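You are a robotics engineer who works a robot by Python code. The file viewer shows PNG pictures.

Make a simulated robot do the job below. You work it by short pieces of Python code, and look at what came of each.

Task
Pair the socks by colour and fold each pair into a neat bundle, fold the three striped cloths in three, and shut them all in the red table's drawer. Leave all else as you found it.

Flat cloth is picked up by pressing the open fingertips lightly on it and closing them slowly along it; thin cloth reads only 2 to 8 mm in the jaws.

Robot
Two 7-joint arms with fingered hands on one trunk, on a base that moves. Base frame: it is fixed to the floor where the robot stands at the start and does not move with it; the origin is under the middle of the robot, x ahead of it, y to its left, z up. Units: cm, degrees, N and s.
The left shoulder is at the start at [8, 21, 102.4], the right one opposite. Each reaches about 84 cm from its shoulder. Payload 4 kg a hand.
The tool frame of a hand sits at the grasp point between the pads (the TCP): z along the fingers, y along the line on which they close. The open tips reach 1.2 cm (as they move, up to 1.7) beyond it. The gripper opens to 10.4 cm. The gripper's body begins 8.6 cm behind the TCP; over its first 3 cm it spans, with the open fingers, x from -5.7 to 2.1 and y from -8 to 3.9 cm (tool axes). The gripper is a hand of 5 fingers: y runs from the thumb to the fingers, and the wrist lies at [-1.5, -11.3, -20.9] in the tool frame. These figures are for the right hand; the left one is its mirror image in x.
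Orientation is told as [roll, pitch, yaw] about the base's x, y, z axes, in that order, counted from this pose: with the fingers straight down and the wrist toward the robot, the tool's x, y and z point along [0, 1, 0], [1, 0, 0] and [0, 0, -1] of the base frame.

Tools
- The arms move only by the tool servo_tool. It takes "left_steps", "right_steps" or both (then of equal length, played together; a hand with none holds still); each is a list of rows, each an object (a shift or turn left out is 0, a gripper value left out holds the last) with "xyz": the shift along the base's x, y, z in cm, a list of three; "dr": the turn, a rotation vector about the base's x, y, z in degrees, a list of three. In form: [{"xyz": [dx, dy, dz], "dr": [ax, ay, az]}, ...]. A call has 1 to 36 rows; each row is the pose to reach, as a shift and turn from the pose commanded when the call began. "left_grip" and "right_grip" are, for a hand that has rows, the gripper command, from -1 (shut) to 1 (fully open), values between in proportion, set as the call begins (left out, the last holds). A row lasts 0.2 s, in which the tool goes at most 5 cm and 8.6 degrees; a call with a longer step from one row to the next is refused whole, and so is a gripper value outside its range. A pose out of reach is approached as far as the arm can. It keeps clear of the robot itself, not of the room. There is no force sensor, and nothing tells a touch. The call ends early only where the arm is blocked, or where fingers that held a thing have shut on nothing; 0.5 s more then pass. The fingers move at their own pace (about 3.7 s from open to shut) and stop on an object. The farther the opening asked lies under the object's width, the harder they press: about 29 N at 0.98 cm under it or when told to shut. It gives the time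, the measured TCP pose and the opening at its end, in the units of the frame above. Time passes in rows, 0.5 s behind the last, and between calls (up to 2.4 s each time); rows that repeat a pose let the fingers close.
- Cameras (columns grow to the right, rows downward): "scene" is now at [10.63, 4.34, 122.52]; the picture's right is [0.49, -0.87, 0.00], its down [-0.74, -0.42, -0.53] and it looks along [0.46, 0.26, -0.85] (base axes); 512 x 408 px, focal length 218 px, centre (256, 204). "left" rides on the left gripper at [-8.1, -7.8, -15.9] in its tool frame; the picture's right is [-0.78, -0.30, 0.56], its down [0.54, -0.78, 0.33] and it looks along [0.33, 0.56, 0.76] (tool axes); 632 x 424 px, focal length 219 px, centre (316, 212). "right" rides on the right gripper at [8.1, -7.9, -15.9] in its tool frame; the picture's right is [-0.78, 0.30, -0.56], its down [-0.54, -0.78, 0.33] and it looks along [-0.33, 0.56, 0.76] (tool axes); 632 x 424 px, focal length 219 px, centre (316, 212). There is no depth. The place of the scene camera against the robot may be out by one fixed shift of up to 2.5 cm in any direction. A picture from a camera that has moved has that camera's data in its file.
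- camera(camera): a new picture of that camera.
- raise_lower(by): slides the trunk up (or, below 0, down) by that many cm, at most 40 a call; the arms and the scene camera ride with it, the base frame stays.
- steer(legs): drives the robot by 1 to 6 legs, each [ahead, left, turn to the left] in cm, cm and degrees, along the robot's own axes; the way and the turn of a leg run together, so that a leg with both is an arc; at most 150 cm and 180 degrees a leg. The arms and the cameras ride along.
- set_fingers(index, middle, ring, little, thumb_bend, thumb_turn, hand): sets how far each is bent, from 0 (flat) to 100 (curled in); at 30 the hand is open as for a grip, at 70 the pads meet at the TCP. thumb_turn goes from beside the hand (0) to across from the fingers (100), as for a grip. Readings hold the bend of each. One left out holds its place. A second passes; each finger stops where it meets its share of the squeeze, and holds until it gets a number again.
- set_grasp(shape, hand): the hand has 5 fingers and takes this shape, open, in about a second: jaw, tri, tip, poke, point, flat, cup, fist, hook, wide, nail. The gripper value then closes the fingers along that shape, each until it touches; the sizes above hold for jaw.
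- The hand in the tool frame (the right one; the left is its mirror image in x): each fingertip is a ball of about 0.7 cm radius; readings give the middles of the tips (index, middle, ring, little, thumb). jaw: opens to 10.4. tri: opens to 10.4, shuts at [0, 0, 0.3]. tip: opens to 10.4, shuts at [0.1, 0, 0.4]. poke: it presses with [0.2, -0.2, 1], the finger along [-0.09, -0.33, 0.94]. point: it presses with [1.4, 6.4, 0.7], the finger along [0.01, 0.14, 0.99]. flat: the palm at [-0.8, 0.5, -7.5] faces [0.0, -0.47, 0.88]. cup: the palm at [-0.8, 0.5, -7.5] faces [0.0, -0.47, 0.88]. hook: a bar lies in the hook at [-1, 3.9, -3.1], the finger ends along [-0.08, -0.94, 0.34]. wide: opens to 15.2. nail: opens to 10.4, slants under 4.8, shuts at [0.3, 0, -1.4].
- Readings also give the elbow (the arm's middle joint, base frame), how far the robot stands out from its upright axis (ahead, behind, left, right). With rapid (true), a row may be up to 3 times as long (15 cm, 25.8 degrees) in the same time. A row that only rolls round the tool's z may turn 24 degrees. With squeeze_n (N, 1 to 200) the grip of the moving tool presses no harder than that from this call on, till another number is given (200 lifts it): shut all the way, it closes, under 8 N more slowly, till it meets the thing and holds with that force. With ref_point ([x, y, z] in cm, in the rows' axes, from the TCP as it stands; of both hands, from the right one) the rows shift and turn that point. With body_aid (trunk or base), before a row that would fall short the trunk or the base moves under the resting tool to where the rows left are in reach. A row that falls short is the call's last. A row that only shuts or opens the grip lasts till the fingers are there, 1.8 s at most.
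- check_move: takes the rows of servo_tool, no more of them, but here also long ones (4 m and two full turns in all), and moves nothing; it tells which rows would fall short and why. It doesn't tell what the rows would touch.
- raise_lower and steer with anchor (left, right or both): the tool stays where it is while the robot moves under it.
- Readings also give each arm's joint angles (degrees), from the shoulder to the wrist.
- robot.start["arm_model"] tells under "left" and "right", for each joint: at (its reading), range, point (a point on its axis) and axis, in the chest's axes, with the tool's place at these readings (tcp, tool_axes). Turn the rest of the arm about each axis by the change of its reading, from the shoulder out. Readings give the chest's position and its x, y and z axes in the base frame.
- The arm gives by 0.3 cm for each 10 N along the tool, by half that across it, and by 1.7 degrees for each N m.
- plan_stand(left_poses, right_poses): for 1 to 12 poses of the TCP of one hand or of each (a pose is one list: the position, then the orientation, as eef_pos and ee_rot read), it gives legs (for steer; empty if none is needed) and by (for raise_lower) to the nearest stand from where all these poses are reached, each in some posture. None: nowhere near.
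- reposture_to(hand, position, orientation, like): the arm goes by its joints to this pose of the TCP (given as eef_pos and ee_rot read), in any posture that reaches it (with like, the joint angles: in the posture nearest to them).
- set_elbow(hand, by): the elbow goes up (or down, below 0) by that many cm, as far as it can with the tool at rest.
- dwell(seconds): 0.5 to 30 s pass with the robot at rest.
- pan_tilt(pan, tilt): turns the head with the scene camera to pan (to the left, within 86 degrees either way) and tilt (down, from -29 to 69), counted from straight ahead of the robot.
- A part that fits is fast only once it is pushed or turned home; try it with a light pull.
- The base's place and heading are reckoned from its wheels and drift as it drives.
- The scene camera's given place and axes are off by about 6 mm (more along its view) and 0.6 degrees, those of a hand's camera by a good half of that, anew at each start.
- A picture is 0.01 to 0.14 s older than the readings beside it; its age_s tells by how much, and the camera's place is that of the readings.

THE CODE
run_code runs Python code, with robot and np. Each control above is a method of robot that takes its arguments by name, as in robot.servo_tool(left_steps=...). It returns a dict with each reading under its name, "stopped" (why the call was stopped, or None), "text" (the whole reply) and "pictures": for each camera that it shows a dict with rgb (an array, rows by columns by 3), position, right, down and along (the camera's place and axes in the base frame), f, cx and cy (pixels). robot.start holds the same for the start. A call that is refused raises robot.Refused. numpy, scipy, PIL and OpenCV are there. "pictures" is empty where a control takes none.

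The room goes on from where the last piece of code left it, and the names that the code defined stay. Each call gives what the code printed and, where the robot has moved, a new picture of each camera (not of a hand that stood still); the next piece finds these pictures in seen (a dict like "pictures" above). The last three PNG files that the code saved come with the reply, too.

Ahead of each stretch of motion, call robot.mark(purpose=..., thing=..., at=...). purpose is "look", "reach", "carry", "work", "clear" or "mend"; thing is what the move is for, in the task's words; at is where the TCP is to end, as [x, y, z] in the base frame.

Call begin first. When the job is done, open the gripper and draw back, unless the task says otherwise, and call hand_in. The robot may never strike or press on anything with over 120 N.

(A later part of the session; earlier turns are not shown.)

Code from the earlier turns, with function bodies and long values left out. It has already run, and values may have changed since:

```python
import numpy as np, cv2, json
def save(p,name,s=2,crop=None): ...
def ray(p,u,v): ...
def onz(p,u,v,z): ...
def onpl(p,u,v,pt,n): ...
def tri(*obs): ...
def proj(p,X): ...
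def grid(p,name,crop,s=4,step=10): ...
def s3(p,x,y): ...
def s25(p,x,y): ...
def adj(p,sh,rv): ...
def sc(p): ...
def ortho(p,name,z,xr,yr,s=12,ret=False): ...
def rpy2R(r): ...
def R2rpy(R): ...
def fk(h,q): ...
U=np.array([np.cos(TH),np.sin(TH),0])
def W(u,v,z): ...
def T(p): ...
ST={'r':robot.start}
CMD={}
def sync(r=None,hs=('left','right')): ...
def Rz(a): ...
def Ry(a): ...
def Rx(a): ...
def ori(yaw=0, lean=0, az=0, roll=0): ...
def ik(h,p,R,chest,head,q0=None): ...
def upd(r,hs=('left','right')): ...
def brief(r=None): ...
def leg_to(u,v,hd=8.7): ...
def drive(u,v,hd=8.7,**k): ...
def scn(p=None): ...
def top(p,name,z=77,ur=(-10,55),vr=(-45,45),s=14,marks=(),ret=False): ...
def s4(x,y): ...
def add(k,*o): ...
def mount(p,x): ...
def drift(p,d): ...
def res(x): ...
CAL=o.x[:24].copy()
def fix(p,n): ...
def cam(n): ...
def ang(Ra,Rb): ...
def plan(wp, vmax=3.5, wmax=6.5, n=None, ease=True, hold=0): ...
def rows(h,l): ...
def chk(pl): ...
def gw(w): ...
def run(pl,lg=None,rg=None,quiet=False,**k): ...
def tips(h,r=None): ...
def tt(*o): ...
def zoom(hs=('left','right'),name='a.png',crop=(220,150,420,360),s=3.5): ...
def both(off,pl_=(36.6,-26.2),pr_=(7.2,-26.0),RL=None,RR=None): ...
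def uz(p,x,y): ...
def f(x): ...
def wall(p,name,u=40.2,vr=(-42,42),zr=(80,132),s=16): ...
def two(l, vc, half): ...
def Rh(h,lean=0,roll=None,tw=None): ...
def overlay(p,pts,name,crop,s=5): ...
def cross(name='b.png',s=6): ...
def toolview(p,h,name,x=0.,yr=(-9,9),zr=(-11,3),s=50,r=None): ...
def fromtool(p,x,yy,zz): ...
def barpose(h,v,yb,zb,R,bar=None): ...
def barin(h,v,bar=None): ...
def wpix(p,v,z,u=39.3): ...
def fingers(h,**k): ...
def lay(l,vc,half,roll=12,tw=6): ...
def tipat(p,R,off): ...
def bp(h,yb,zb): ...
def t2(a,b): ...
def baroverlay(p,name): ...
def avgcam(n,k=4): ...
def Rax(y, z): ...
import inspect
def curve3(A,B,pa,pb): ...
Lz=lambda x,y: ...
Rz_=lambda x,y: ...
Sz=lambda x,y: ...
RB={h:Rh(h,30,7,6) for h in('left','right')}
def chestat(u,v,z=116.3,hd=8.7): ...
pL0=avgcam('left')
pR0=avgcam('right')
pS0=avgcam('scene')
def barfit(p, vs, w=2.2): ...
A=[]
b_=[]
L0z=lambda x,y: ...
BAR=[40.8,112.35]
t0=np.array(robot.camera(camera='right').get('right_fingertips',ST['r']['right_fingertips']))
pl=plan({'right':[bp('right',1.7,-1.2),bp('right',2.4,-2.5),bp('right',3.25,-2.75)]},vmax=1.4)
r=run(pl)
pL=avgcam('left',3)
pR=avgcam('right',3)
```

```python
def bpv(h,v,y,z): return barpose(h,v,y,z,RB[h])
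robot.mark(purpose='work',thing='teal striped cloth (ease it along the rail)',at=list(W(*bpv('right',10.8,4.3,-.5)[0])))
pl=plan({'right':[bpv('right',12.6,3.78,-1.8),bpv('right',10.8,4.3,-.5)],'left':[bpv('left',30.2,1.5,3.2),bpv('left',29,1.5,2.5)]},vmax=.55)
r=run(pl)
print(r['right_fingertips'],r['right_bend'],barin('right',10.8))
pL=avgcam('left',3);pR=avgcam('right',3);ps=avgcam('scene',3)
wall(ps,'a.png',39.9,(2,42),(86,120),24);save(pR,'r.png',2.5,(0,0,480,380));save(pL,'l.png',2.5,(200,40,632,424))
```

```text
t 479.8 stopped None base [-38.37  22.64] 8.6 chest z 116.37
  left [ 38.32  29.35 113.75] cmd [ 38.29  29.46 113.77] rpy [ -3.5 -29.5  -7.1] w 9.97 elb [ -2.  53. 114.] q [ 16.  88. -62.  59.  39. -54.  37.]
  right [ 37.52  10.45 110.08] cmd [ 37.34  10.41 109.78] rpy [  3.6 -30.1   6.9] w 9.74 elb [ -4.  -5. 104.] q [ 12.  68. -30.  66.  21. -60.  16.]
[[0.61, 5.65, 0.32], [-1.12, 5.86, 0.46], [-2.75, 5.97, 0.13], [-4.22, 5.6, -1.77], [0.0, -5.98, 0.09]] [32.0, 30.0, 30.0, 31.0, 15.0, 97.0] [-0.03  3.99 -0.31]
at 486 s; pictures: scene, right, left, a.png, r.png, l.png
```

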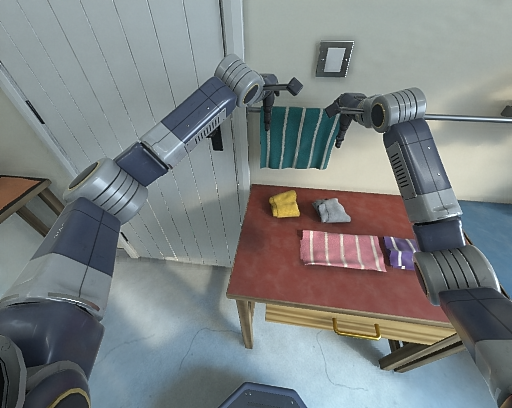

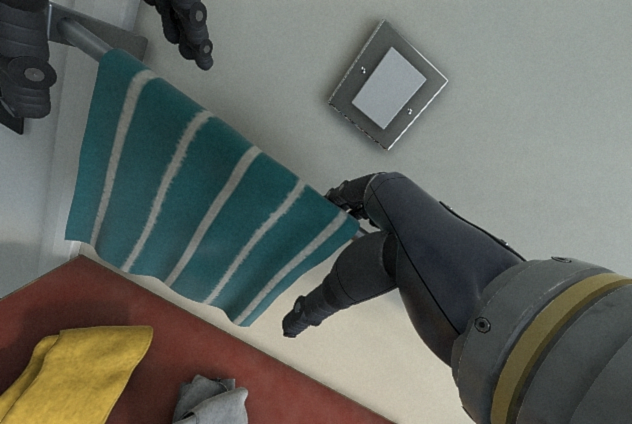

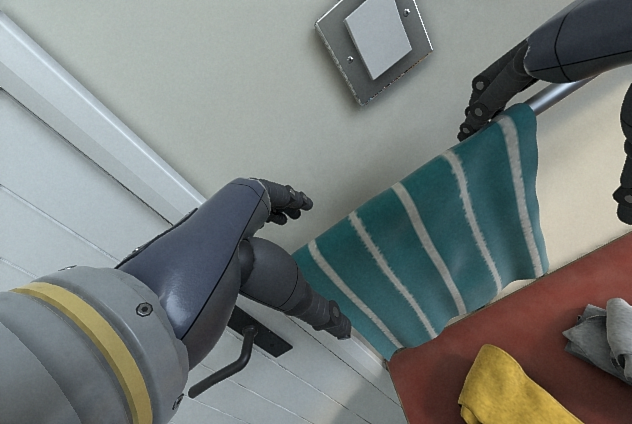

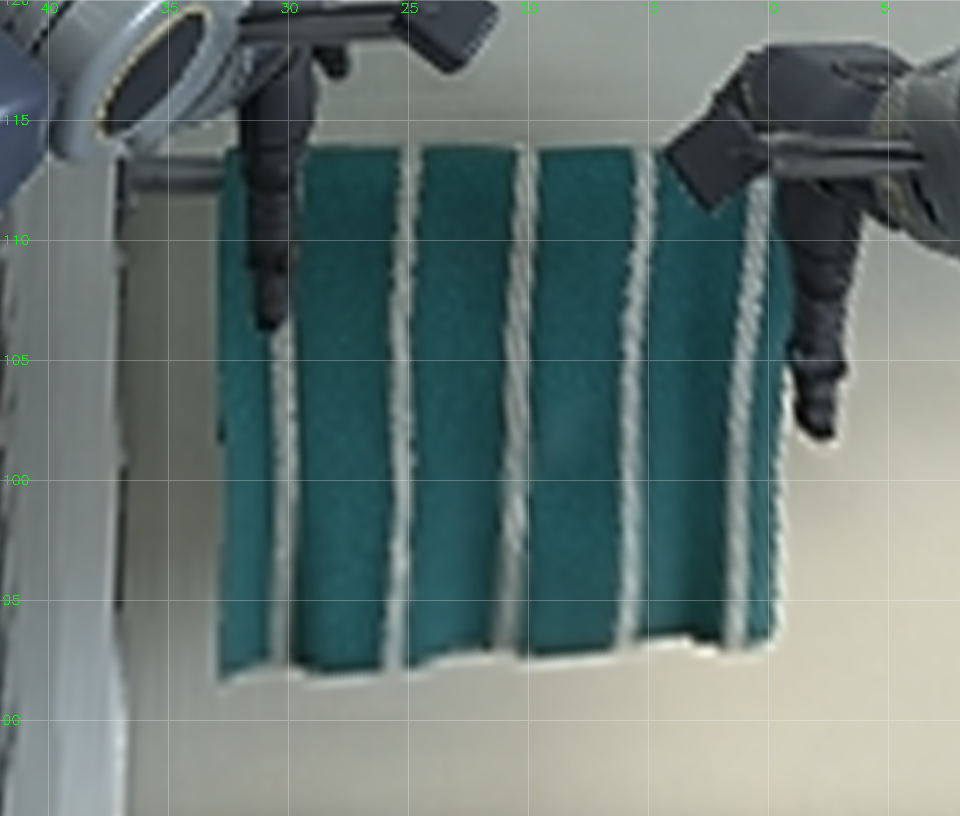

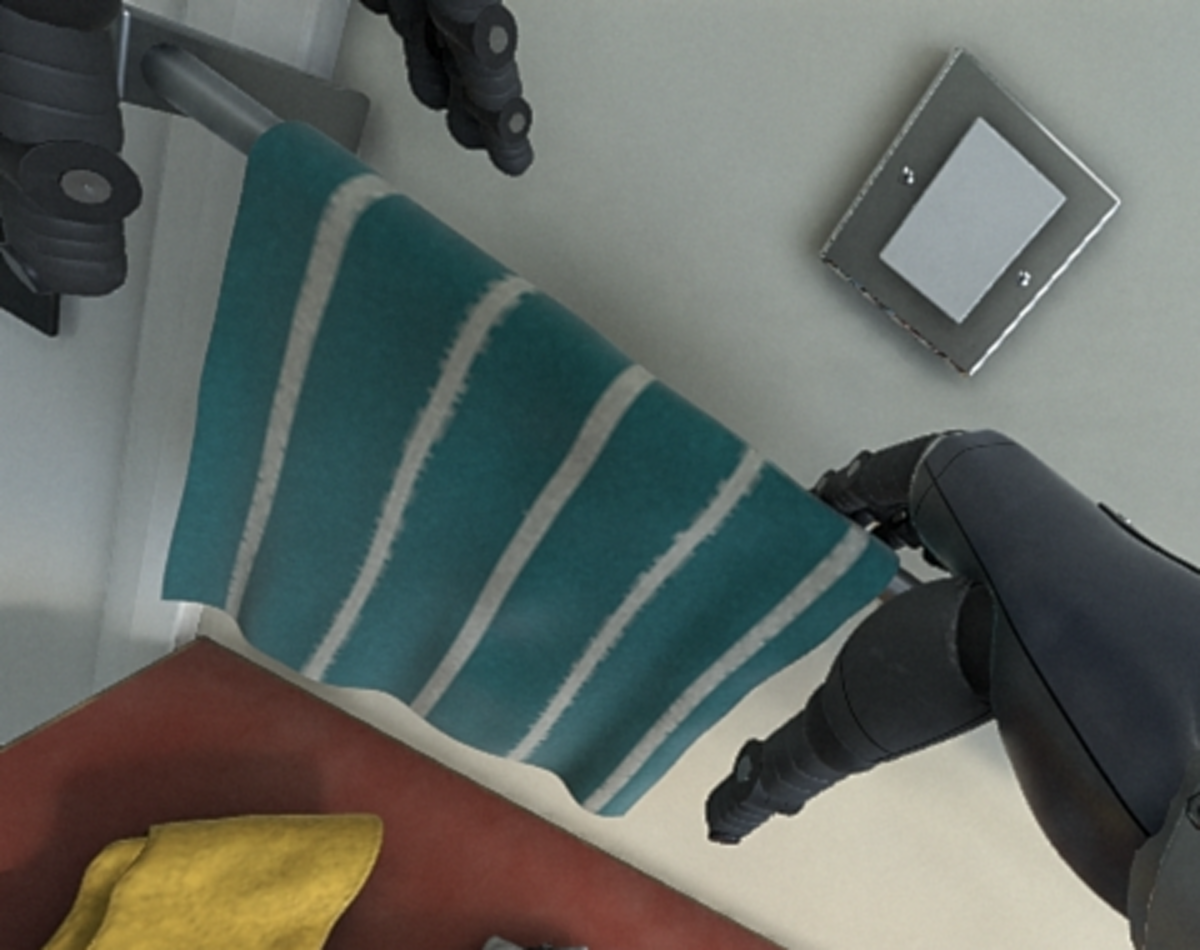

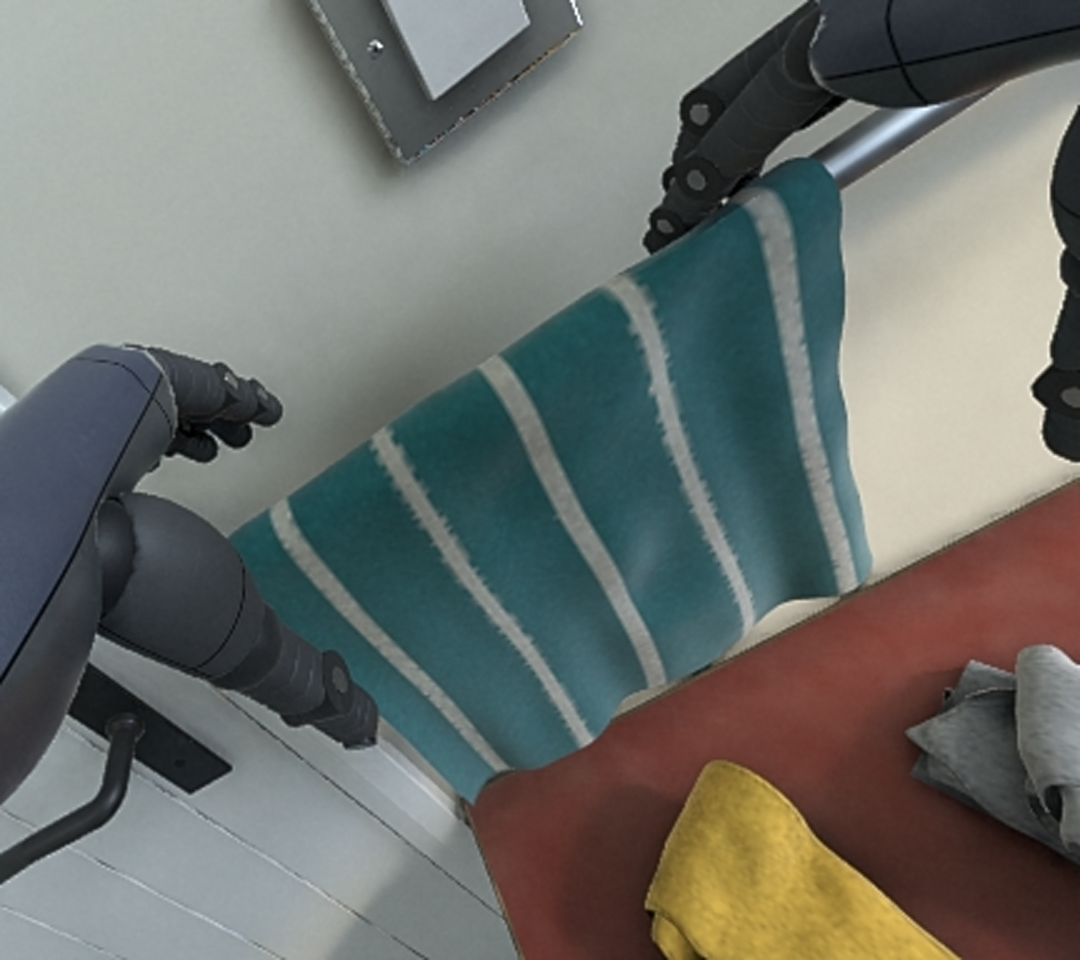

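```python
VP={'left':29.7,'right':10.8}
print(ST['r']['left_fingertips'])
robot.mark(purpose='reach',thing='teal striped cloth',at=list(W(*bp('left',3.25,-2.65)[0])))
pl=plan({'left':[bp('left',1.7,-1.2),bp('left',2.4,-2.45),bp('left',3.25,-2.65)]},vmax=1.3)
r=run(pl)
print(r['left_fingertips'],r['left_bend'],barin('left',29.7))
pR=avgcam('right',2)
save(pR,'r.png',2.5,(0,0,480,380))
```

```text
[[-0.59, 5.87, 0.28], [1.07, 5.97, 0.42], [2.79, 5.97, 0.03], [4.27, 5.73, -1.88], [-0.02, -5.93, 0.2]]
t 488.4 stopped None base [-38.37  22.64] 8.6 chest z 116.45
  left [ 39.29  29.6  108.59] cmd [ 39.29  29.72 108.44] rpy [ -3.5 -29.6  -7. ] w 9.97 elb [ -2.  54. 112.] q [ 16.  83. -65.  59.  35. -48.  39.]
  right [ 37.53  10.43 110.09] cmd [ 37.34  10.41 109.78] rpy [  3.6 -30.2   6.9] w 9.74 elb [ -4.  -5. 104.] q [ 12.  68. -30.  66.  21. -60.  16.]
[[-0.58, 6.12, 0.17], [1.07, 5.97, 0.42], [2.79, 5.97, 0.03], [4.27, 5.73, -1.88], [-0.02, -5.93, 0.2]] [29.0, 30.0, 30.0, 31.0, 32.0, 97.0] [ 0.13  3.15 -2.55]
at 490 s; pictures: scene, left, r.png
```

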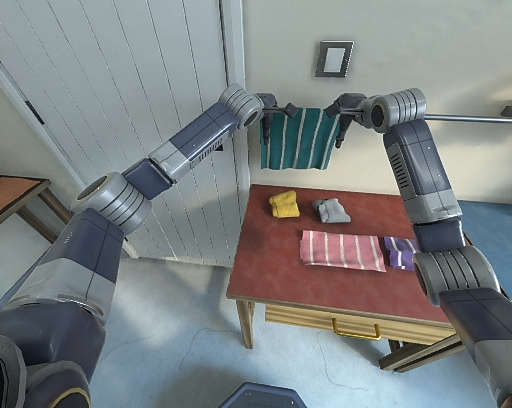

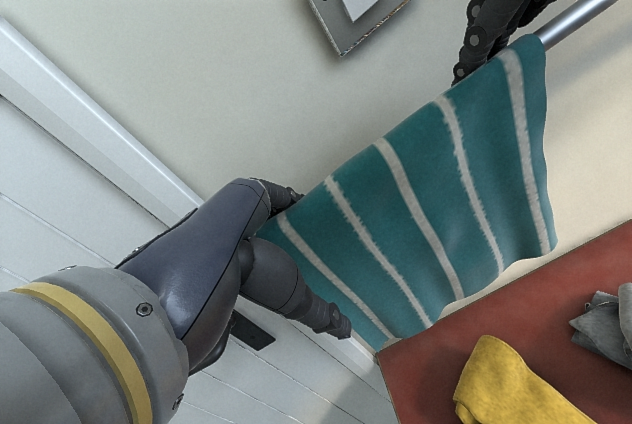

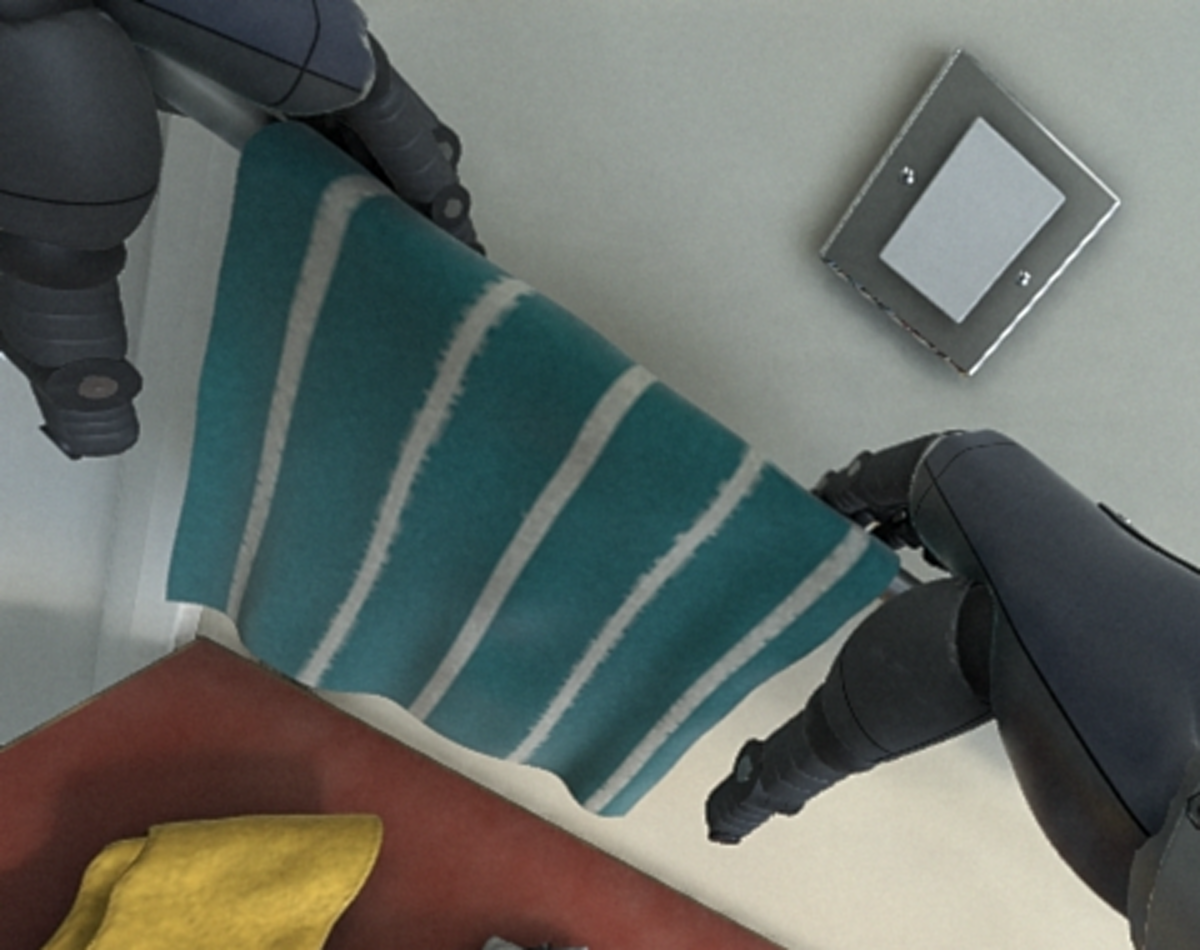

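```python
robot.mark(purpose='work',thing='teal striped cloth (feed to the one-third line)',at=list(W(*bp('right',4.2,-.15)[0])))
pl=plan({'right':[bp('right',3.0,-.6),bp('right',2.0,-2.4),bp('right',2.05,-3.15),bp('right',2.75,-3.4)]},vmax=1.0)
r=run(pl)
print(r['right_fingertips'],r['right_bend'],barin('right',10.8))
ps=avgcam('scene',2);wall(ps,'a.png',39.9,(2,42),(86,120),20)
ok=np.linalg.norm(np.array(r['right_eef_pos'])-CMD['right'][0])
print(ok)
```

```text
t 493.5 stopped None base [-38.37  22.64] 8.6 chest z 116.45
  left [ 39.45  29.56 108.8 ] cmd [ 39.29  29.72 108.44] rpy [ -3.6 -29.8  -6.8] w 10.16 elb [ -2.  54. 112.] q [ 16.  83. -65.  58.  35. -48.  40.]
  right [ 40.07  10.83 108.1 ] cmd [ 40.08  10.92 108.04] rpy [  3.6 -29.7   6.9] w 9.77 elb [ -3.  -4. 104.] q [ 10.  69. -30.  58.  21. -54.  14.]
[[0.61, 5.96, 0.25], [-1.12, 5.86, 0.46], [-2.75, 5.97, 0.13], [-4.22, 5.6, -1.77], [0.0, -5.98, 0.09]] [31.0, 30.0, 30.0, 31.0, 15.0, 97.0] [ 0.09  2.73 -3.34]
0.1104976448182512
at 495 s; pictures: scene, right, left, a.png
```

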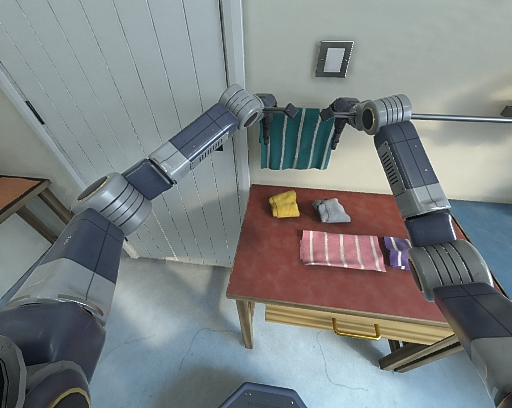

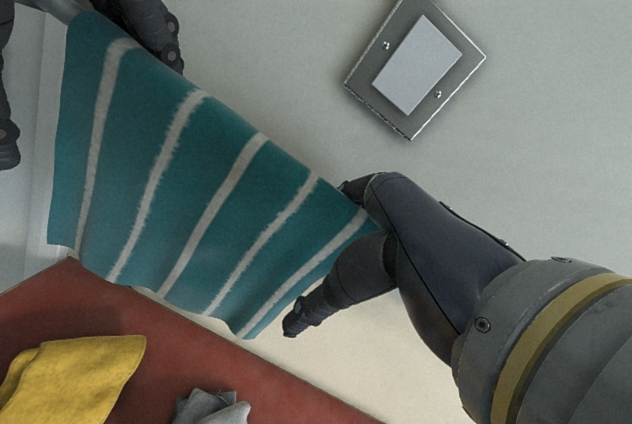

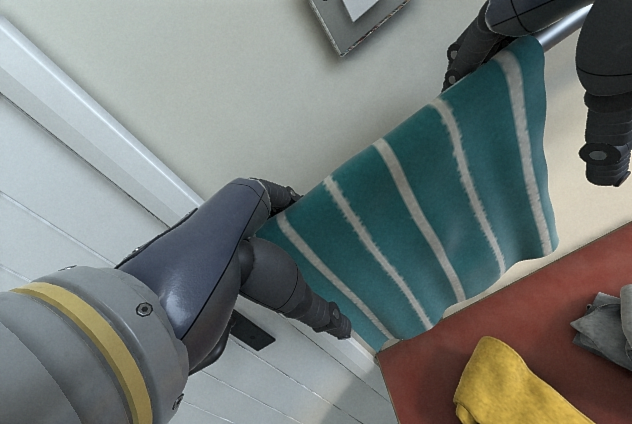

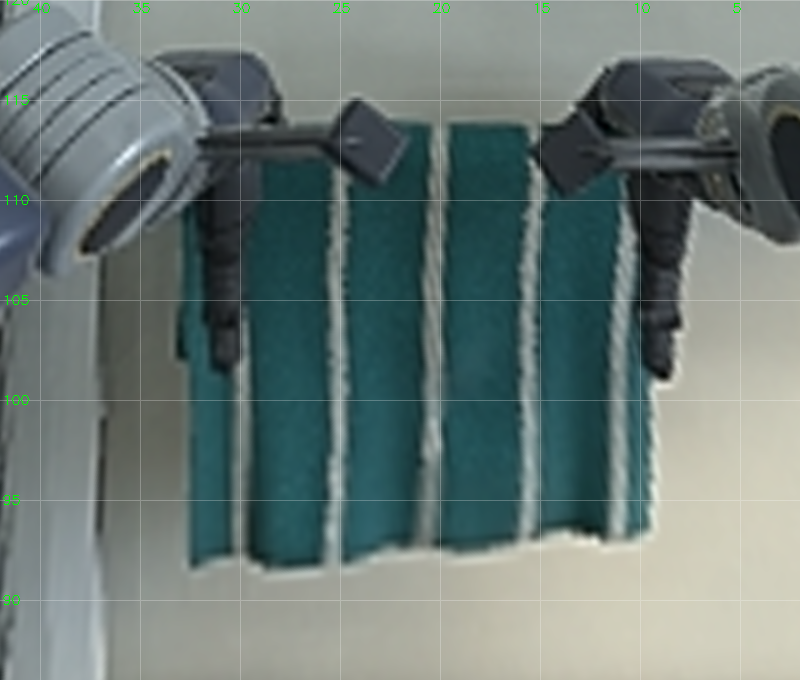

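```python
pl=plan({'left':[bp('left',3.45,-2.25),bp('left',3.8,-1.55),bp('left',4.15,-.6),bp('left',4.2,-.2)],'right':[bp('right',3.25,-2.75),bp('right',3.8,-1.8),bp('right',4.22,-.6),bp('right',4.25,-.2)]},vmax=.45)
r=run(pl)
for h in RB: print(h,r[h+'_fingertips'],r[h+'_bend'],barin(h,VP[h]))
ps=avgcam('scene',2);wall(ps,'a.png',39.9,(2,42),(84,120),20)
pL=avgcam('left',2);pR=avgcam('right',2);toolview(pL,'right','b.png',x=1.0)
```

```text
t 499.5 stopped None base [-38.37  22.64] 8.6 chest z 116.44
  left [ 37.53  30.   110.28] cmd [ 37.28  30.11 110.09] rpy [ -3.4 -30.1  -6.8] w 10.16 elb [ -3.  55. 112.] q [ 19.  83. -64.  65.  34. -52.  41.]
  right [ 37.38  10.32 110.29] cmd [ 37.24  10.38 110.06] rpy [  3.7 -29.9   6.7] w 9.7 elb [ -4.  -5. 104.] q [ 12.  68. -29.  67.  21. -61.  15.]
left [[-0.66, 5.64, 0.21], [1.07, 5.97, 0.42], [2.79, 5.97, 0.03], [4.27, 5.73, -1.88], [-0.02, -5.93, 0.2]] [33.0, 30.0, 30.0, 31.0, 30.0, 97.0] [ 0.08  3.88 -0.15]
right [[0.6, 5.72, 0.32], [-1.12, 5.86, 0.46], [-2.75, 5.97, 0.13], [-4.22, 5.6, -1.77], [0.0, -5.98, 0.09]] [33.0, 30.0, 30.0, 31.0, 14.0, 97.0] [ 0.08  4.02 -0.06]
at 504 s; pictures: scene, right, left, a.png, b.png
```

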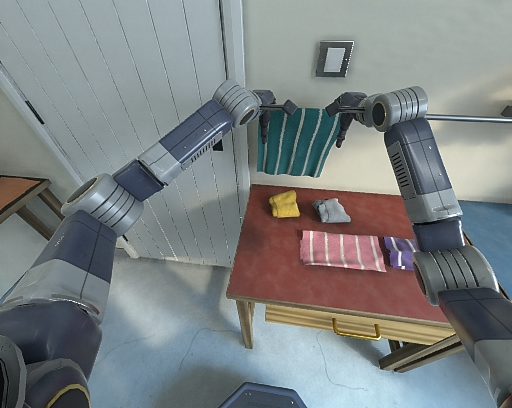

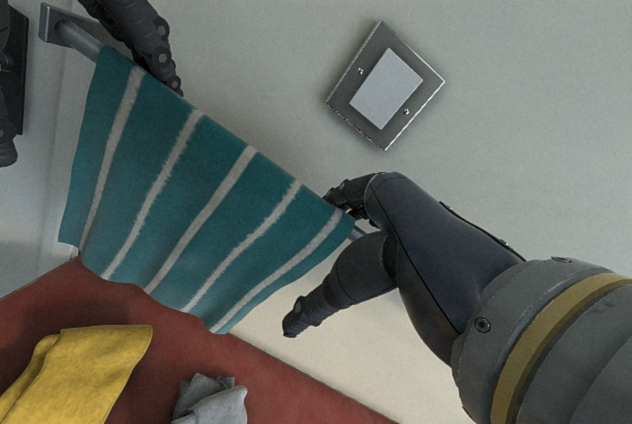

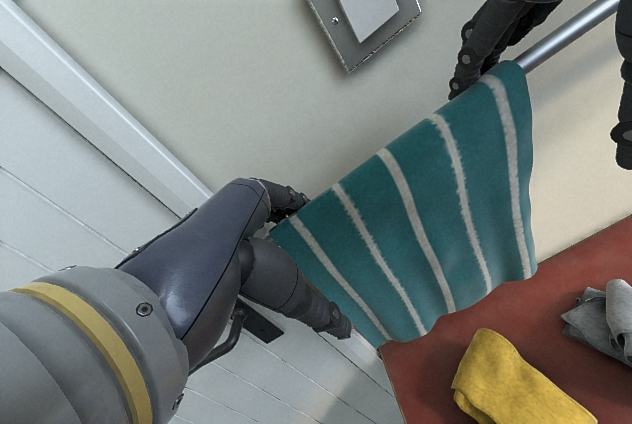

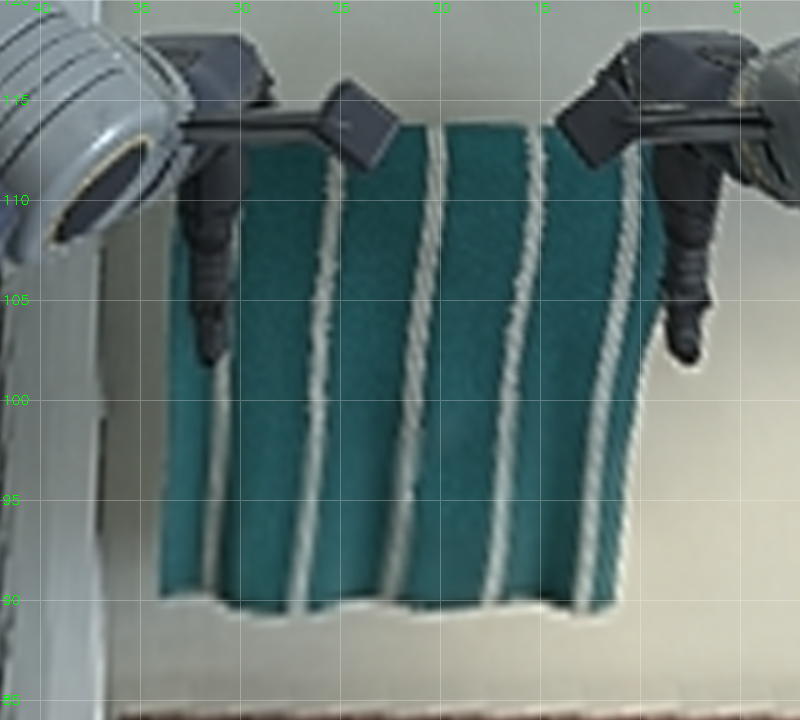

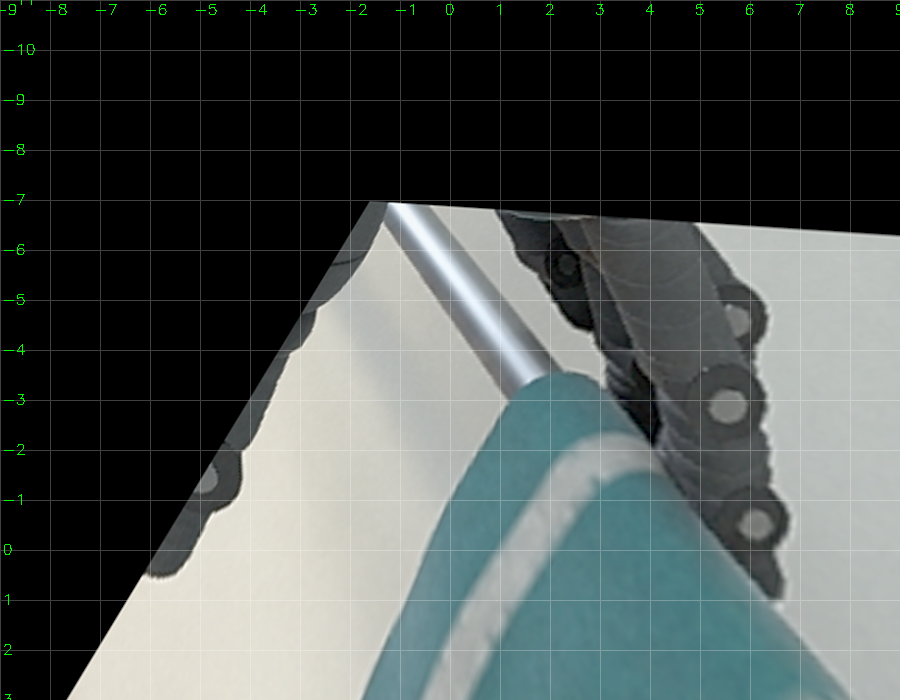

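```python
robot.mark(purpose='reach',thing='teal striped cloth (pinch at the one-third line)',at=list(W(*bp('right',.1,-.1)[0])))
for h in('left','right'): fingers(h,index=72,middle=72,ring=72)
pl=plan({h:[bp(h,.1,-.1)] for h in RB},n=16)
r=run(pl)
for h in RB: print(h,r[h+'_fingertips'],r[h+'_bend'],barin(h,VP[h]))
good=all(r[h+'_fingertips'][0][1]>1.3 for h in RB)
print('fingers still behind bar',good)
for h in('left','right'): r=fingers(h,index=77,middle=77,ring=68,thumb_bend=77)
r=upd(robot.dwell(seconds=1.5))
for h in RB: print(h,r[h+'_grip_width'],r[h+'_fingertips'],r[h+'_bend'],barin(h,VP[h]))
ps=avgcam('scene',2);wall(ps,'a.png',39.9,(2,42),(84,120),20)
pL=cam('left');pR=cam('right');toolview(pL,'right','b.png',x=1.0);toolview(pR,'left','c.png',x=-1.0)
```

```text
left [34.0, 43.0, 43.0, 31.0, 33.0, 97.0] [[-0.66, 5.54, 0.35], [1.41, 4.13, 0.66], [3.35, 4.09, 0.2], [4.48, 5.6, -1.94], [-0.02, -5.93, 0.2]] None
right [38.0, 42.0, 47.0, 32.0, 34.0, 98.0] [[0.77, 4.84, 0.4], [-1.32, 4.22, 0.7], [-3.34, 3.68, 0.34], [-4.44, 5.49, -1.8], [0.07, -5.86, 0.12]] None
t 511.6 stopped None base [-38.37  22.64] 8.6 chest z 116.33
  left [ 41.28  29.56 111.49] cmd [ 40.76  29.7  112.21] rpy [ -3.6 -29.3  -7.1] w 9.7 elb [ -2.  52. 114.] q [ 14.  87. -63.  52.  40. -49.  34.]
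  right [ 41.29  10.6  111.4 ] cmd [ 40.76  10.8  112.21] rpy [  3.9 -28.9   6.8] w 5.41 elb [ -2.  -3. 107.] q [  8.  75. -28.  54.  23. -57.  12.]
left [[-0.66, 5.29, 0.37], [1.07, 2.39, 0.29], [3.07, 0.49, -0.35], [4.43, 5.66, -1.89], [-0.02, -5.93, 0.2]] [35.0, 58.0, 71.0, 31.0, 33.0, 97.0] [ 0.02 -0.01 -0.99]
right [[0.57, 0.92, 0.42], [-1.01, 0.51, 0.2], [-3.02, 0.07, -0.54], [-4.37, 5.52, -1.91], [-0.06, -5.93, 0.08]] [69.0, 71.0, 73.0, 31.0, 35.0, 98.0] [ 0.33  0.06 -1.03]
fingers still behind bar False
left [70.0, 71.0, 70.0, 30.0, 69.0, 98.0] [[-0.63, 0.99, 0.1], [0.7, 0.74, -0.12], [3.21, 0.94, -0.19], [4.41, 5.7, -2.0], [-0.75, -0.86, 0.13]] None
right [71.0, 72.0, 68.0, 31.0, 68.0, 99.0] [[0.49, 0.82, 0.21], [-1.28, 0.36, -0.09], [-2.86, 0.98, 0.05], [-4.35, 5.67, -1.9], [0.74, -0.86, 0.33]] None
left 0.3 [[-0.65, 0.88, 0.12], [0.94, 0.73, -0.14], [3.21, 0.94, -0.19], [4.41, 5.67, -2.01], [-0.79, -0.88, 0.28]] [71.0, 72.0, 70.0, 30.0, 68.0, 98.0] [-0.05 -0.07 -1.09]
right 0.17 [[0.62, 0.67, 0.13], [-0.89, 0.44, -0.17], [-2.75, 1.01, 0.05], [-4.35, 5.67, -1.9], [0.8, -0.88, 0.3]] [71.0, 72.0, 68.0, 31.0, 69.0, 98.0] [ 0.38  0.08 -1.26]
at 517 s; pictures: scene, right, left, a.png, b.png, c.png
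```

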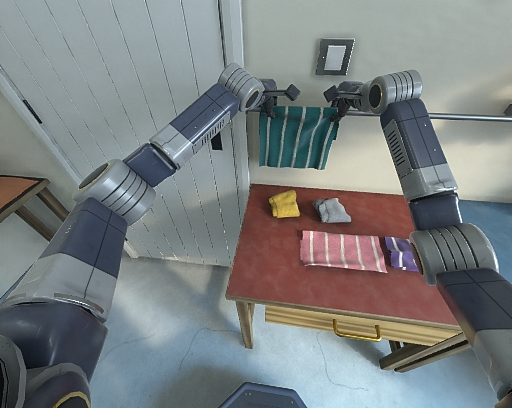

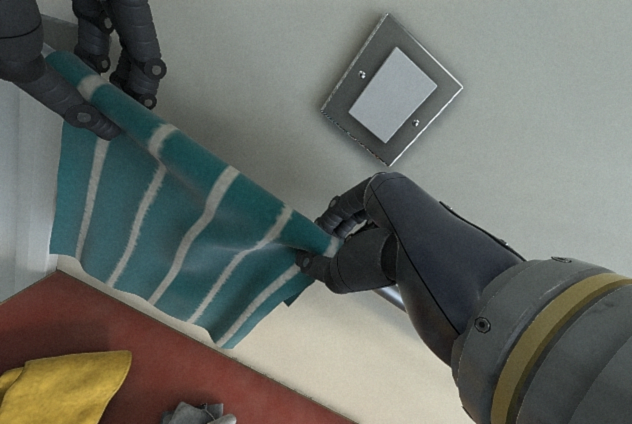

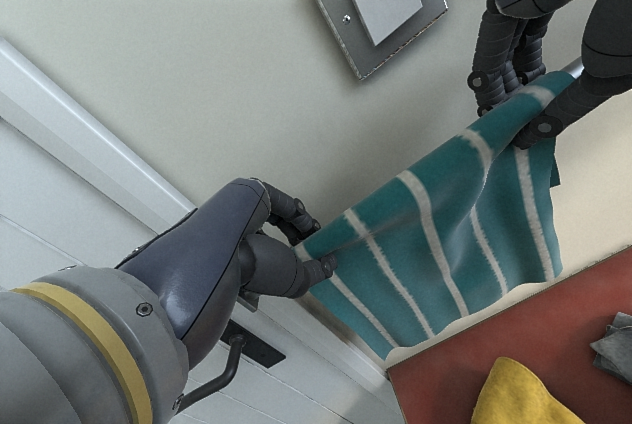

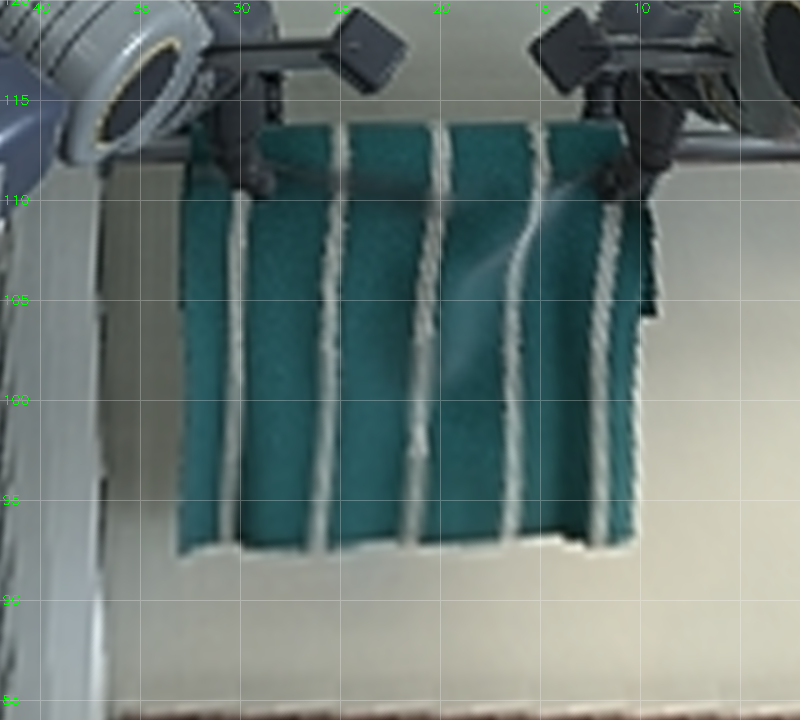

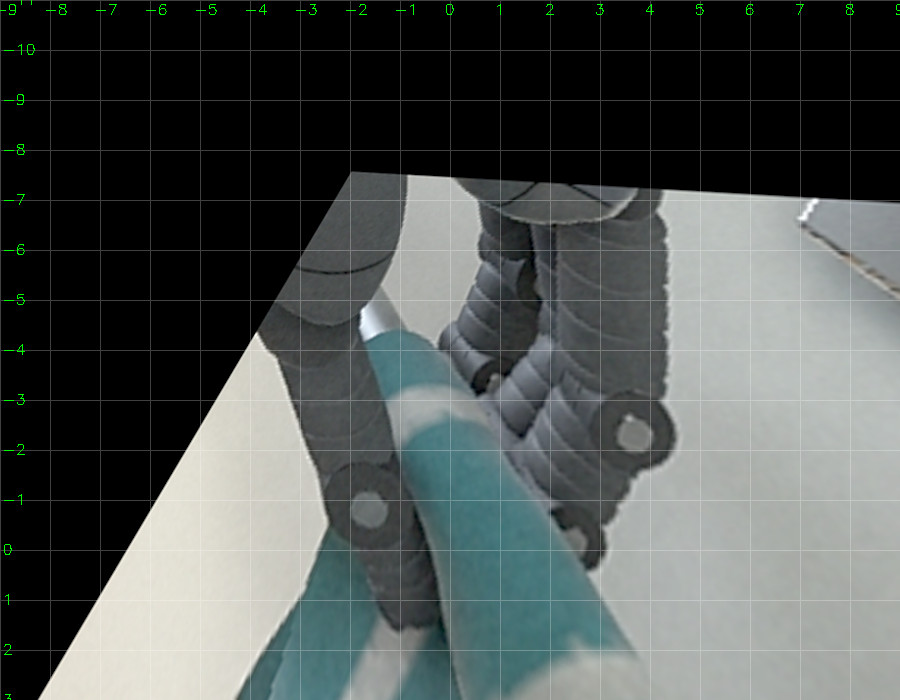

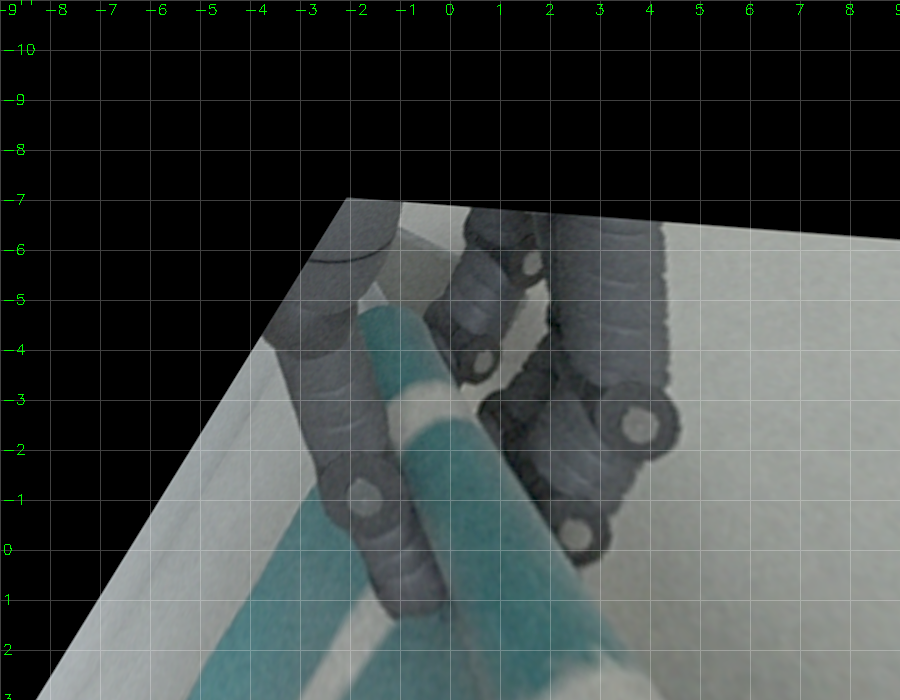

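```python
pL=avgcam('left',2);pR=avgcam('right',2)
save(pL,'l.png',4,(400,40,632,300));save(pR,'r.png',4,(170,170,400,370))
print('back BR',tt((pL,560,185),(pR,292,307)))
print('front BR',tt((pL,562,272),(pR,232,349)),'front BL',tt((pL,386,362),(pR,49,254)))
print(tips('left').round(1),tips('right').round(1))
```

```text
back BR (array([ 43.08,   7.6 , 101.84]), [0.21, 0.21])
front BR (array([42.6 ,  9.43, 89.85]), [0.15, 0.15]) front BL (array([42.  , 32.94, 90.99]), [0.08, 0.08])
[[ 42.1  28.9 111.8]
 [ 42.1  30.5 111.9]
 [ 42.6  32.7 111.9]
 [ 46.   33.6 115.7]
 [ 40.6  28.9 110.8]] [[ 41.9  11.3 111.4]
 [ 41.8   9.7 111.5]
 [ 42.7   8.  111.5]
 [ 46.1   6.6 115.4]
 [ 40.6  11.3 110.5]]
at 517 s; pictures: l.png, r.png
```

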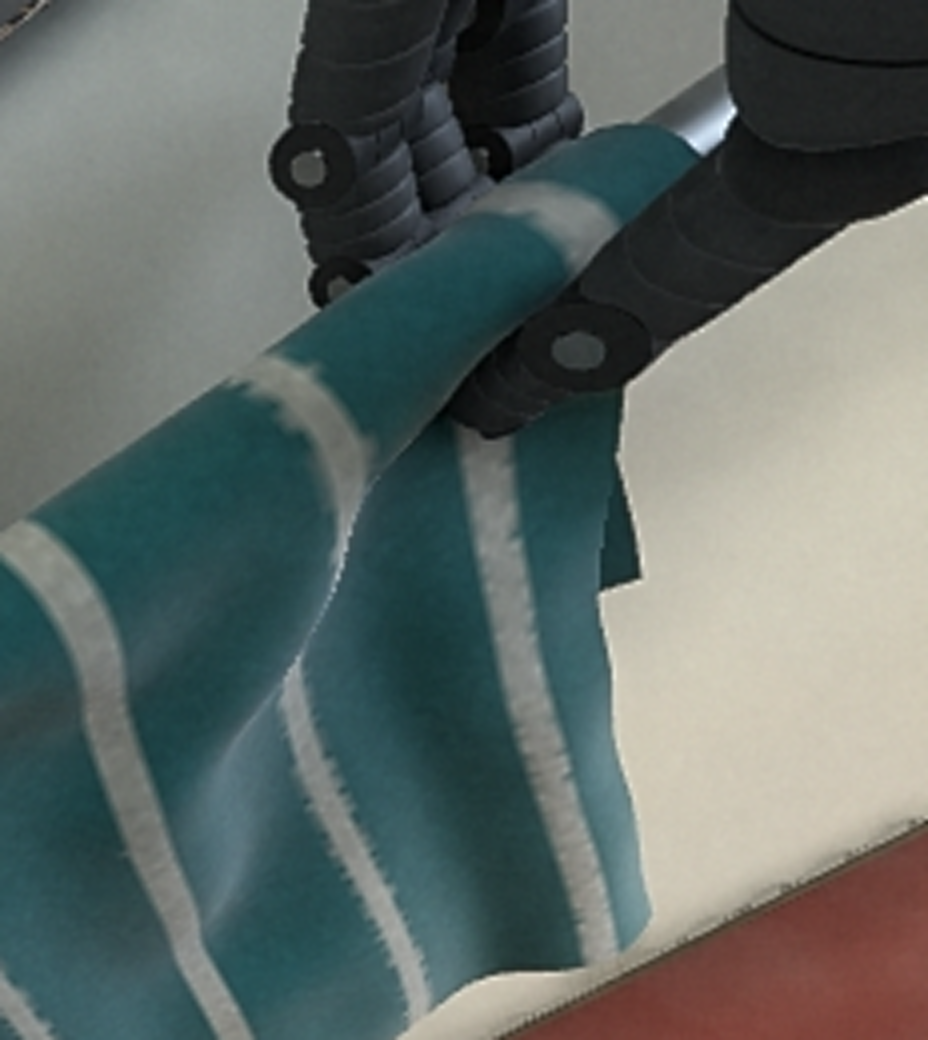

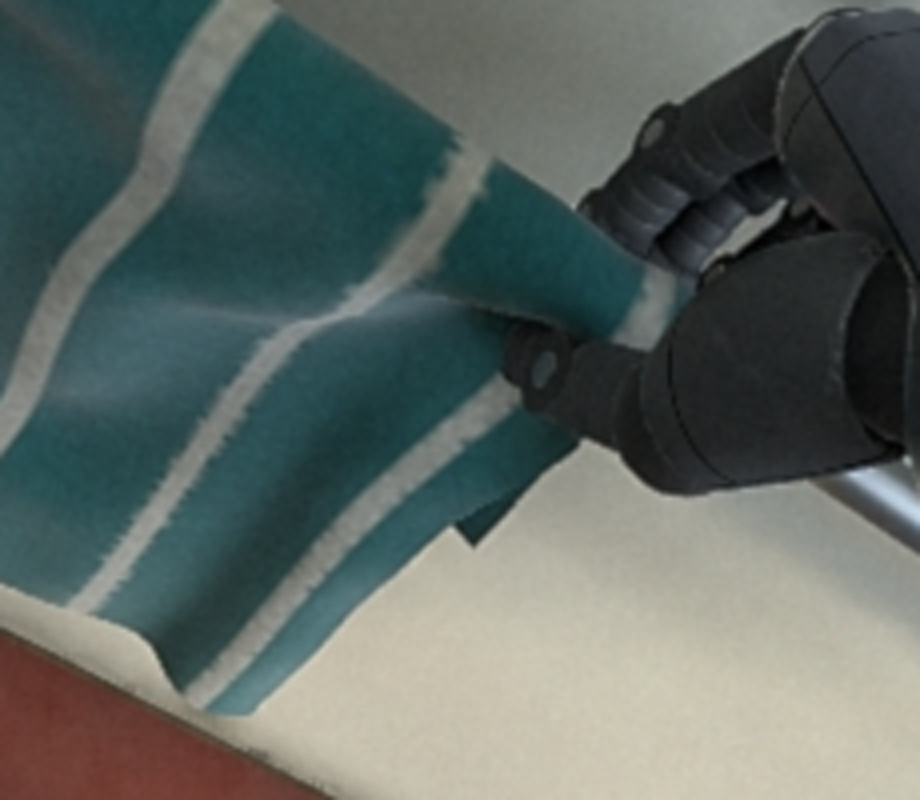

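```python
def runq(pl,lg=None,rg=None,**k):
    a={h+'_steps':rows(h,l) for h,l in pl.items()}
    if lg is not None:a['left_grip']=lg
    if rg is not None:a['right_grip']=rg
    r=robot.servo_tool(**a,**k);ST['r']=r
    for h,l in pl.items(): CMD[h]=l[-1]
    if r['stopped']: print('!!',r['text'][:600])
    brief(r);return r
robot.mark(purpose='carry',thing='teal striped cloth (off the rail)',at=list(W(*bp('right',0,2.9)[0])))
r=runq(plan({h:[bp(h,.05,.1)] for h in RB},n=5),squeeze_n=8)
for h in RB: print(h,r[h+'_grip_width'],r[h+'_fingertips'],r[h+'_bend'],barin(h,VP[h]))
print(r['text'][:300])
```

```text
t 518.9 stopped None base [-38.36  22.64] 8.6 chest z 116.3
  left [ 41.    29.69 111.56] cmd [ 40.71  29.72 112.41] rpy [ -3.5 -28.9  -6.9] w 0.73 elb [ -2.  53. 114.] q [ 15.  87. -62.  54.  40. -50.  35.]
  right [ 40.78  10.65 111.98] cmd [ 40.71  10.78 112.41] rpy [  3.3 -29.5   7. ] w 1.22 elb [ -2.  -4. 107.] q [  9.  75. -30.  58.  23. -58.  14.]
left 0.73 [[-0.68, 1.42, 0.19], [0.91, 1.1, 0.03], [3.21, 0.94, -0.19], [4.41, 5.67, -2.01], [-0.67, -0.78, 0.2]] [66.0, 70.0, 69.0, 30.0, 67.0, 98.0] [-0.06  0.2  -0.79]
right 1.22 [[0.68, 1.59, 0.32], [-1.13, 1.23, 0.33], [-2.81, 1.04, 0.02], [-4.35, 5.67, -1.9], [0.74, -1.09, 0.37]] [64.0, 67.0, 68.0, 31.0, 68.0, 98.0] [ 0.16  0.21 -0.3 ]
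t: 518.9
left_eef_pos: [81.24, 60.75, 111.56]
left_ee_rot: [-3.5, -28.9, 1.8]
left_grip_width: 0.73
left_shape: fingers
left_bend: [66.0, 70.0, 69.0, 30.0, 67.0, 98.0]
left_fingertips: [[-0.68, 1.42, 0.19], [0.91, 1.1, 0.03], [3.21, 0.94, -0.19], [4.41, 5.67, -2.01], [-0.67, -0.78, 0.2]]
left_joint
at 519 s; pictures: scene, right, left
```

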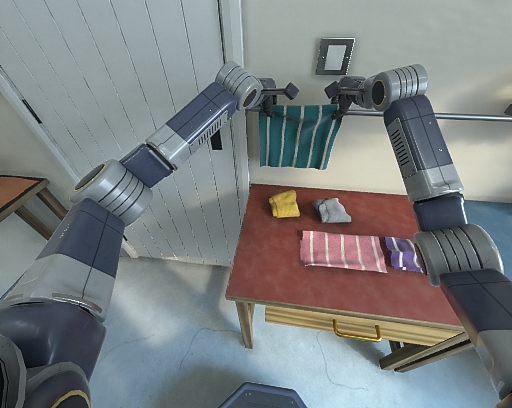

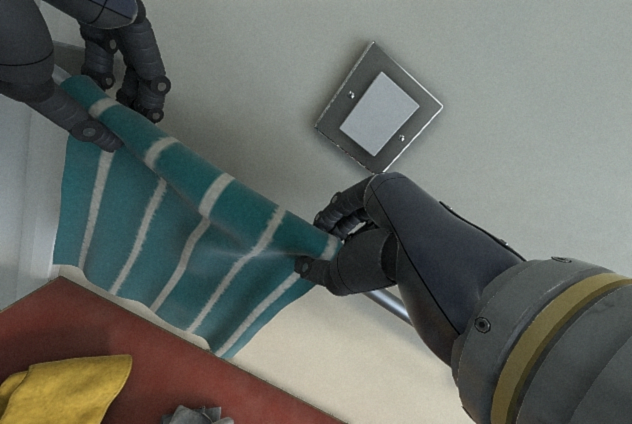

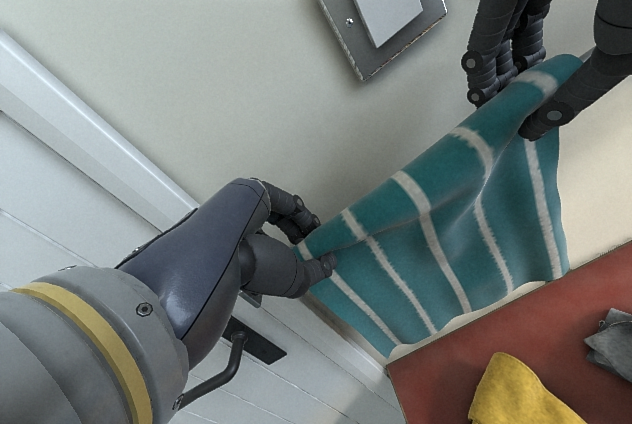

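```python
r=runq(plan({'left':[bp('left',.15,.6)],'right':[bp('right',.15,.6)]},n=7,hold=2))
for h in RB: print(h,r[h+'_grip_width'],r[h+'_fingertips'],r[h+'_bend'],barin(h,VP[h]))
```

```text
t 524.1 stopped None base [-38.4   22.65] 8.6 chest z 116.33
  left [ 39.7   29.73 113.67] cmd [ 40.38  29.79 112.79] rpy [ -3.7 -30.2  -7.1] w 0.1 elb [ -2.  53. 114.] q [ 15.  88. -62.  55.  40. -51.  35.]
  right [ 39.7   10.96 113.85] cmd [ 40.38  10.71 112.79] rpy [  3.5 -30.7   7.2] w 0.0 elb [ -2.  -4. 107.] q [  9.  76. -29.  57.  24. -58.  14.]
left 0.1 [[-0.68, 1.42, 0.19], [0.94, -0.11, -0.7], [3.16, 1.08, -0.03], [4.37, 5.71, -1.82], [-0.72, -0.17, -0.05]] [66.0, 75.0, 68.0, 31.0, 74.0, 99.0] [0.22 0.28 1.68]
right 0.0 [[0.55, 0.49, 0.03], [-1.06, -0.3, -0.72], [-2.81, 1.04, 0.02], [-4.35, 5.67, -1.9], [0.67, -0.84, 0.27]] [72.0, 76.0, 68.0, 31.0, 69.0, 98.0] [-0.41  0.15  1.81]
at 525 s; pictures: scene, right, left
```

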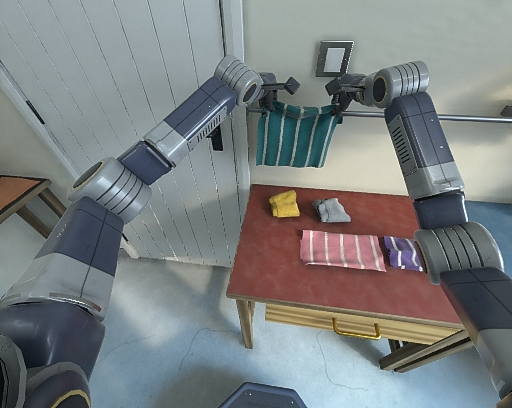

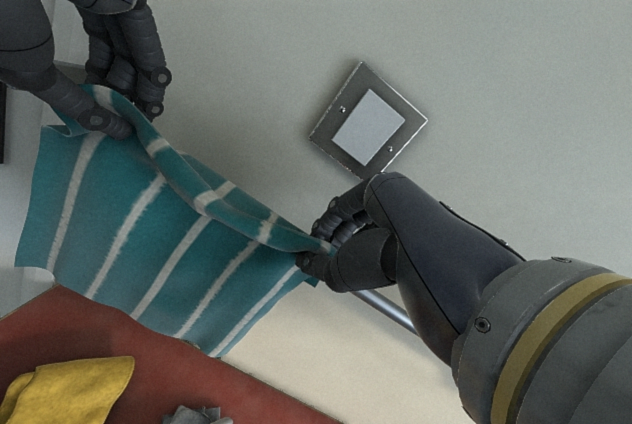

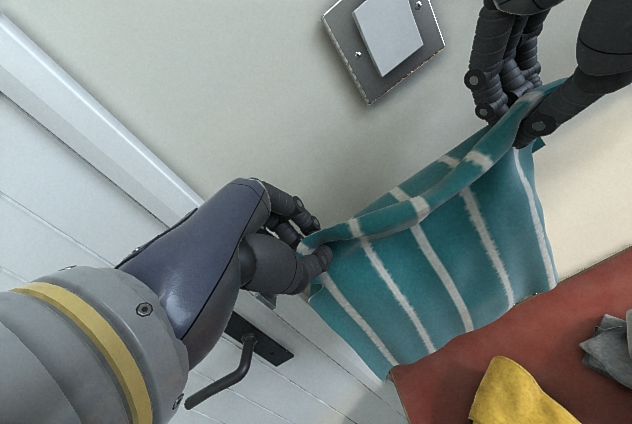

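```python
robot.mark(purpose='carry',thing='teal striped cloth',at=list(W(15,18,107)))
pl=plan({'left':[((39,29.9,115.5),RB['left']),((35,30.2,117),Rh('left',27,7,6)),((27,32,115),Rh('left',18,7,6)),((15,37.2,106.5),Rh('left',5,6,5))],
         'right':[((39,10.7,115.5),RB['right']),((35,10.7,117),Rh('right',27,7,6)),((27,12.5,115),Rh('right',18,7,6)),((15,17.7,106.5),Rh('right',5,6,5))]},vmax=2.0)
c=robot.check_move(**{h+'_steps':rows(h,l) for h,l in pl.items()});print(c['text'][:200],len(pl['left']))
pl1={h:l[:4] for h,l in pl.items()}
print([T(p).round(1) for p,_ in pl['left']])
```

```text
every row is in reach
left fingertips at the last pose, as now bent (base frame): [[55.2, 63.5, 107.3], [53.6, 65.2, 107.9], [54.7, 66.9, 107.0], [59.0, 68.9, 109.3], [53.6, 63.4, 107.3]]
right finger 18
[array([ 40.2,  29.8, 113.5]), array([ 39.5,  29.9, 114.9]), array([ 38.2,  29.9, 116. ]), array([ 36.3,  30.1, 116.8]), array([ 34.4,  30.3, 117. ]), array([ 32.5,  30.6, 116.7]), array([ 30.7,  31.1, 116.3]), array([ 28.8,  31.5, 115.7]), array([ 27.1,  32. , 115. ]), array([ 25.4,  32.5, 114.4]), array([ 23.8,  33. , 113.6]), array([ 22.2,  33.6, 112.7]), array([ 20.7,  34.2, 111.7]), array([ 19.2,  34.9, 110.5]), array([ 17.8,  35.6, 109.3]), array([ 16.4,  36.3, 108. ]), array([ 15.4,  36.9, 107. ]), array([ 15. ,  37.2, 106.5])]
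at 526 s; pictures: scene
```

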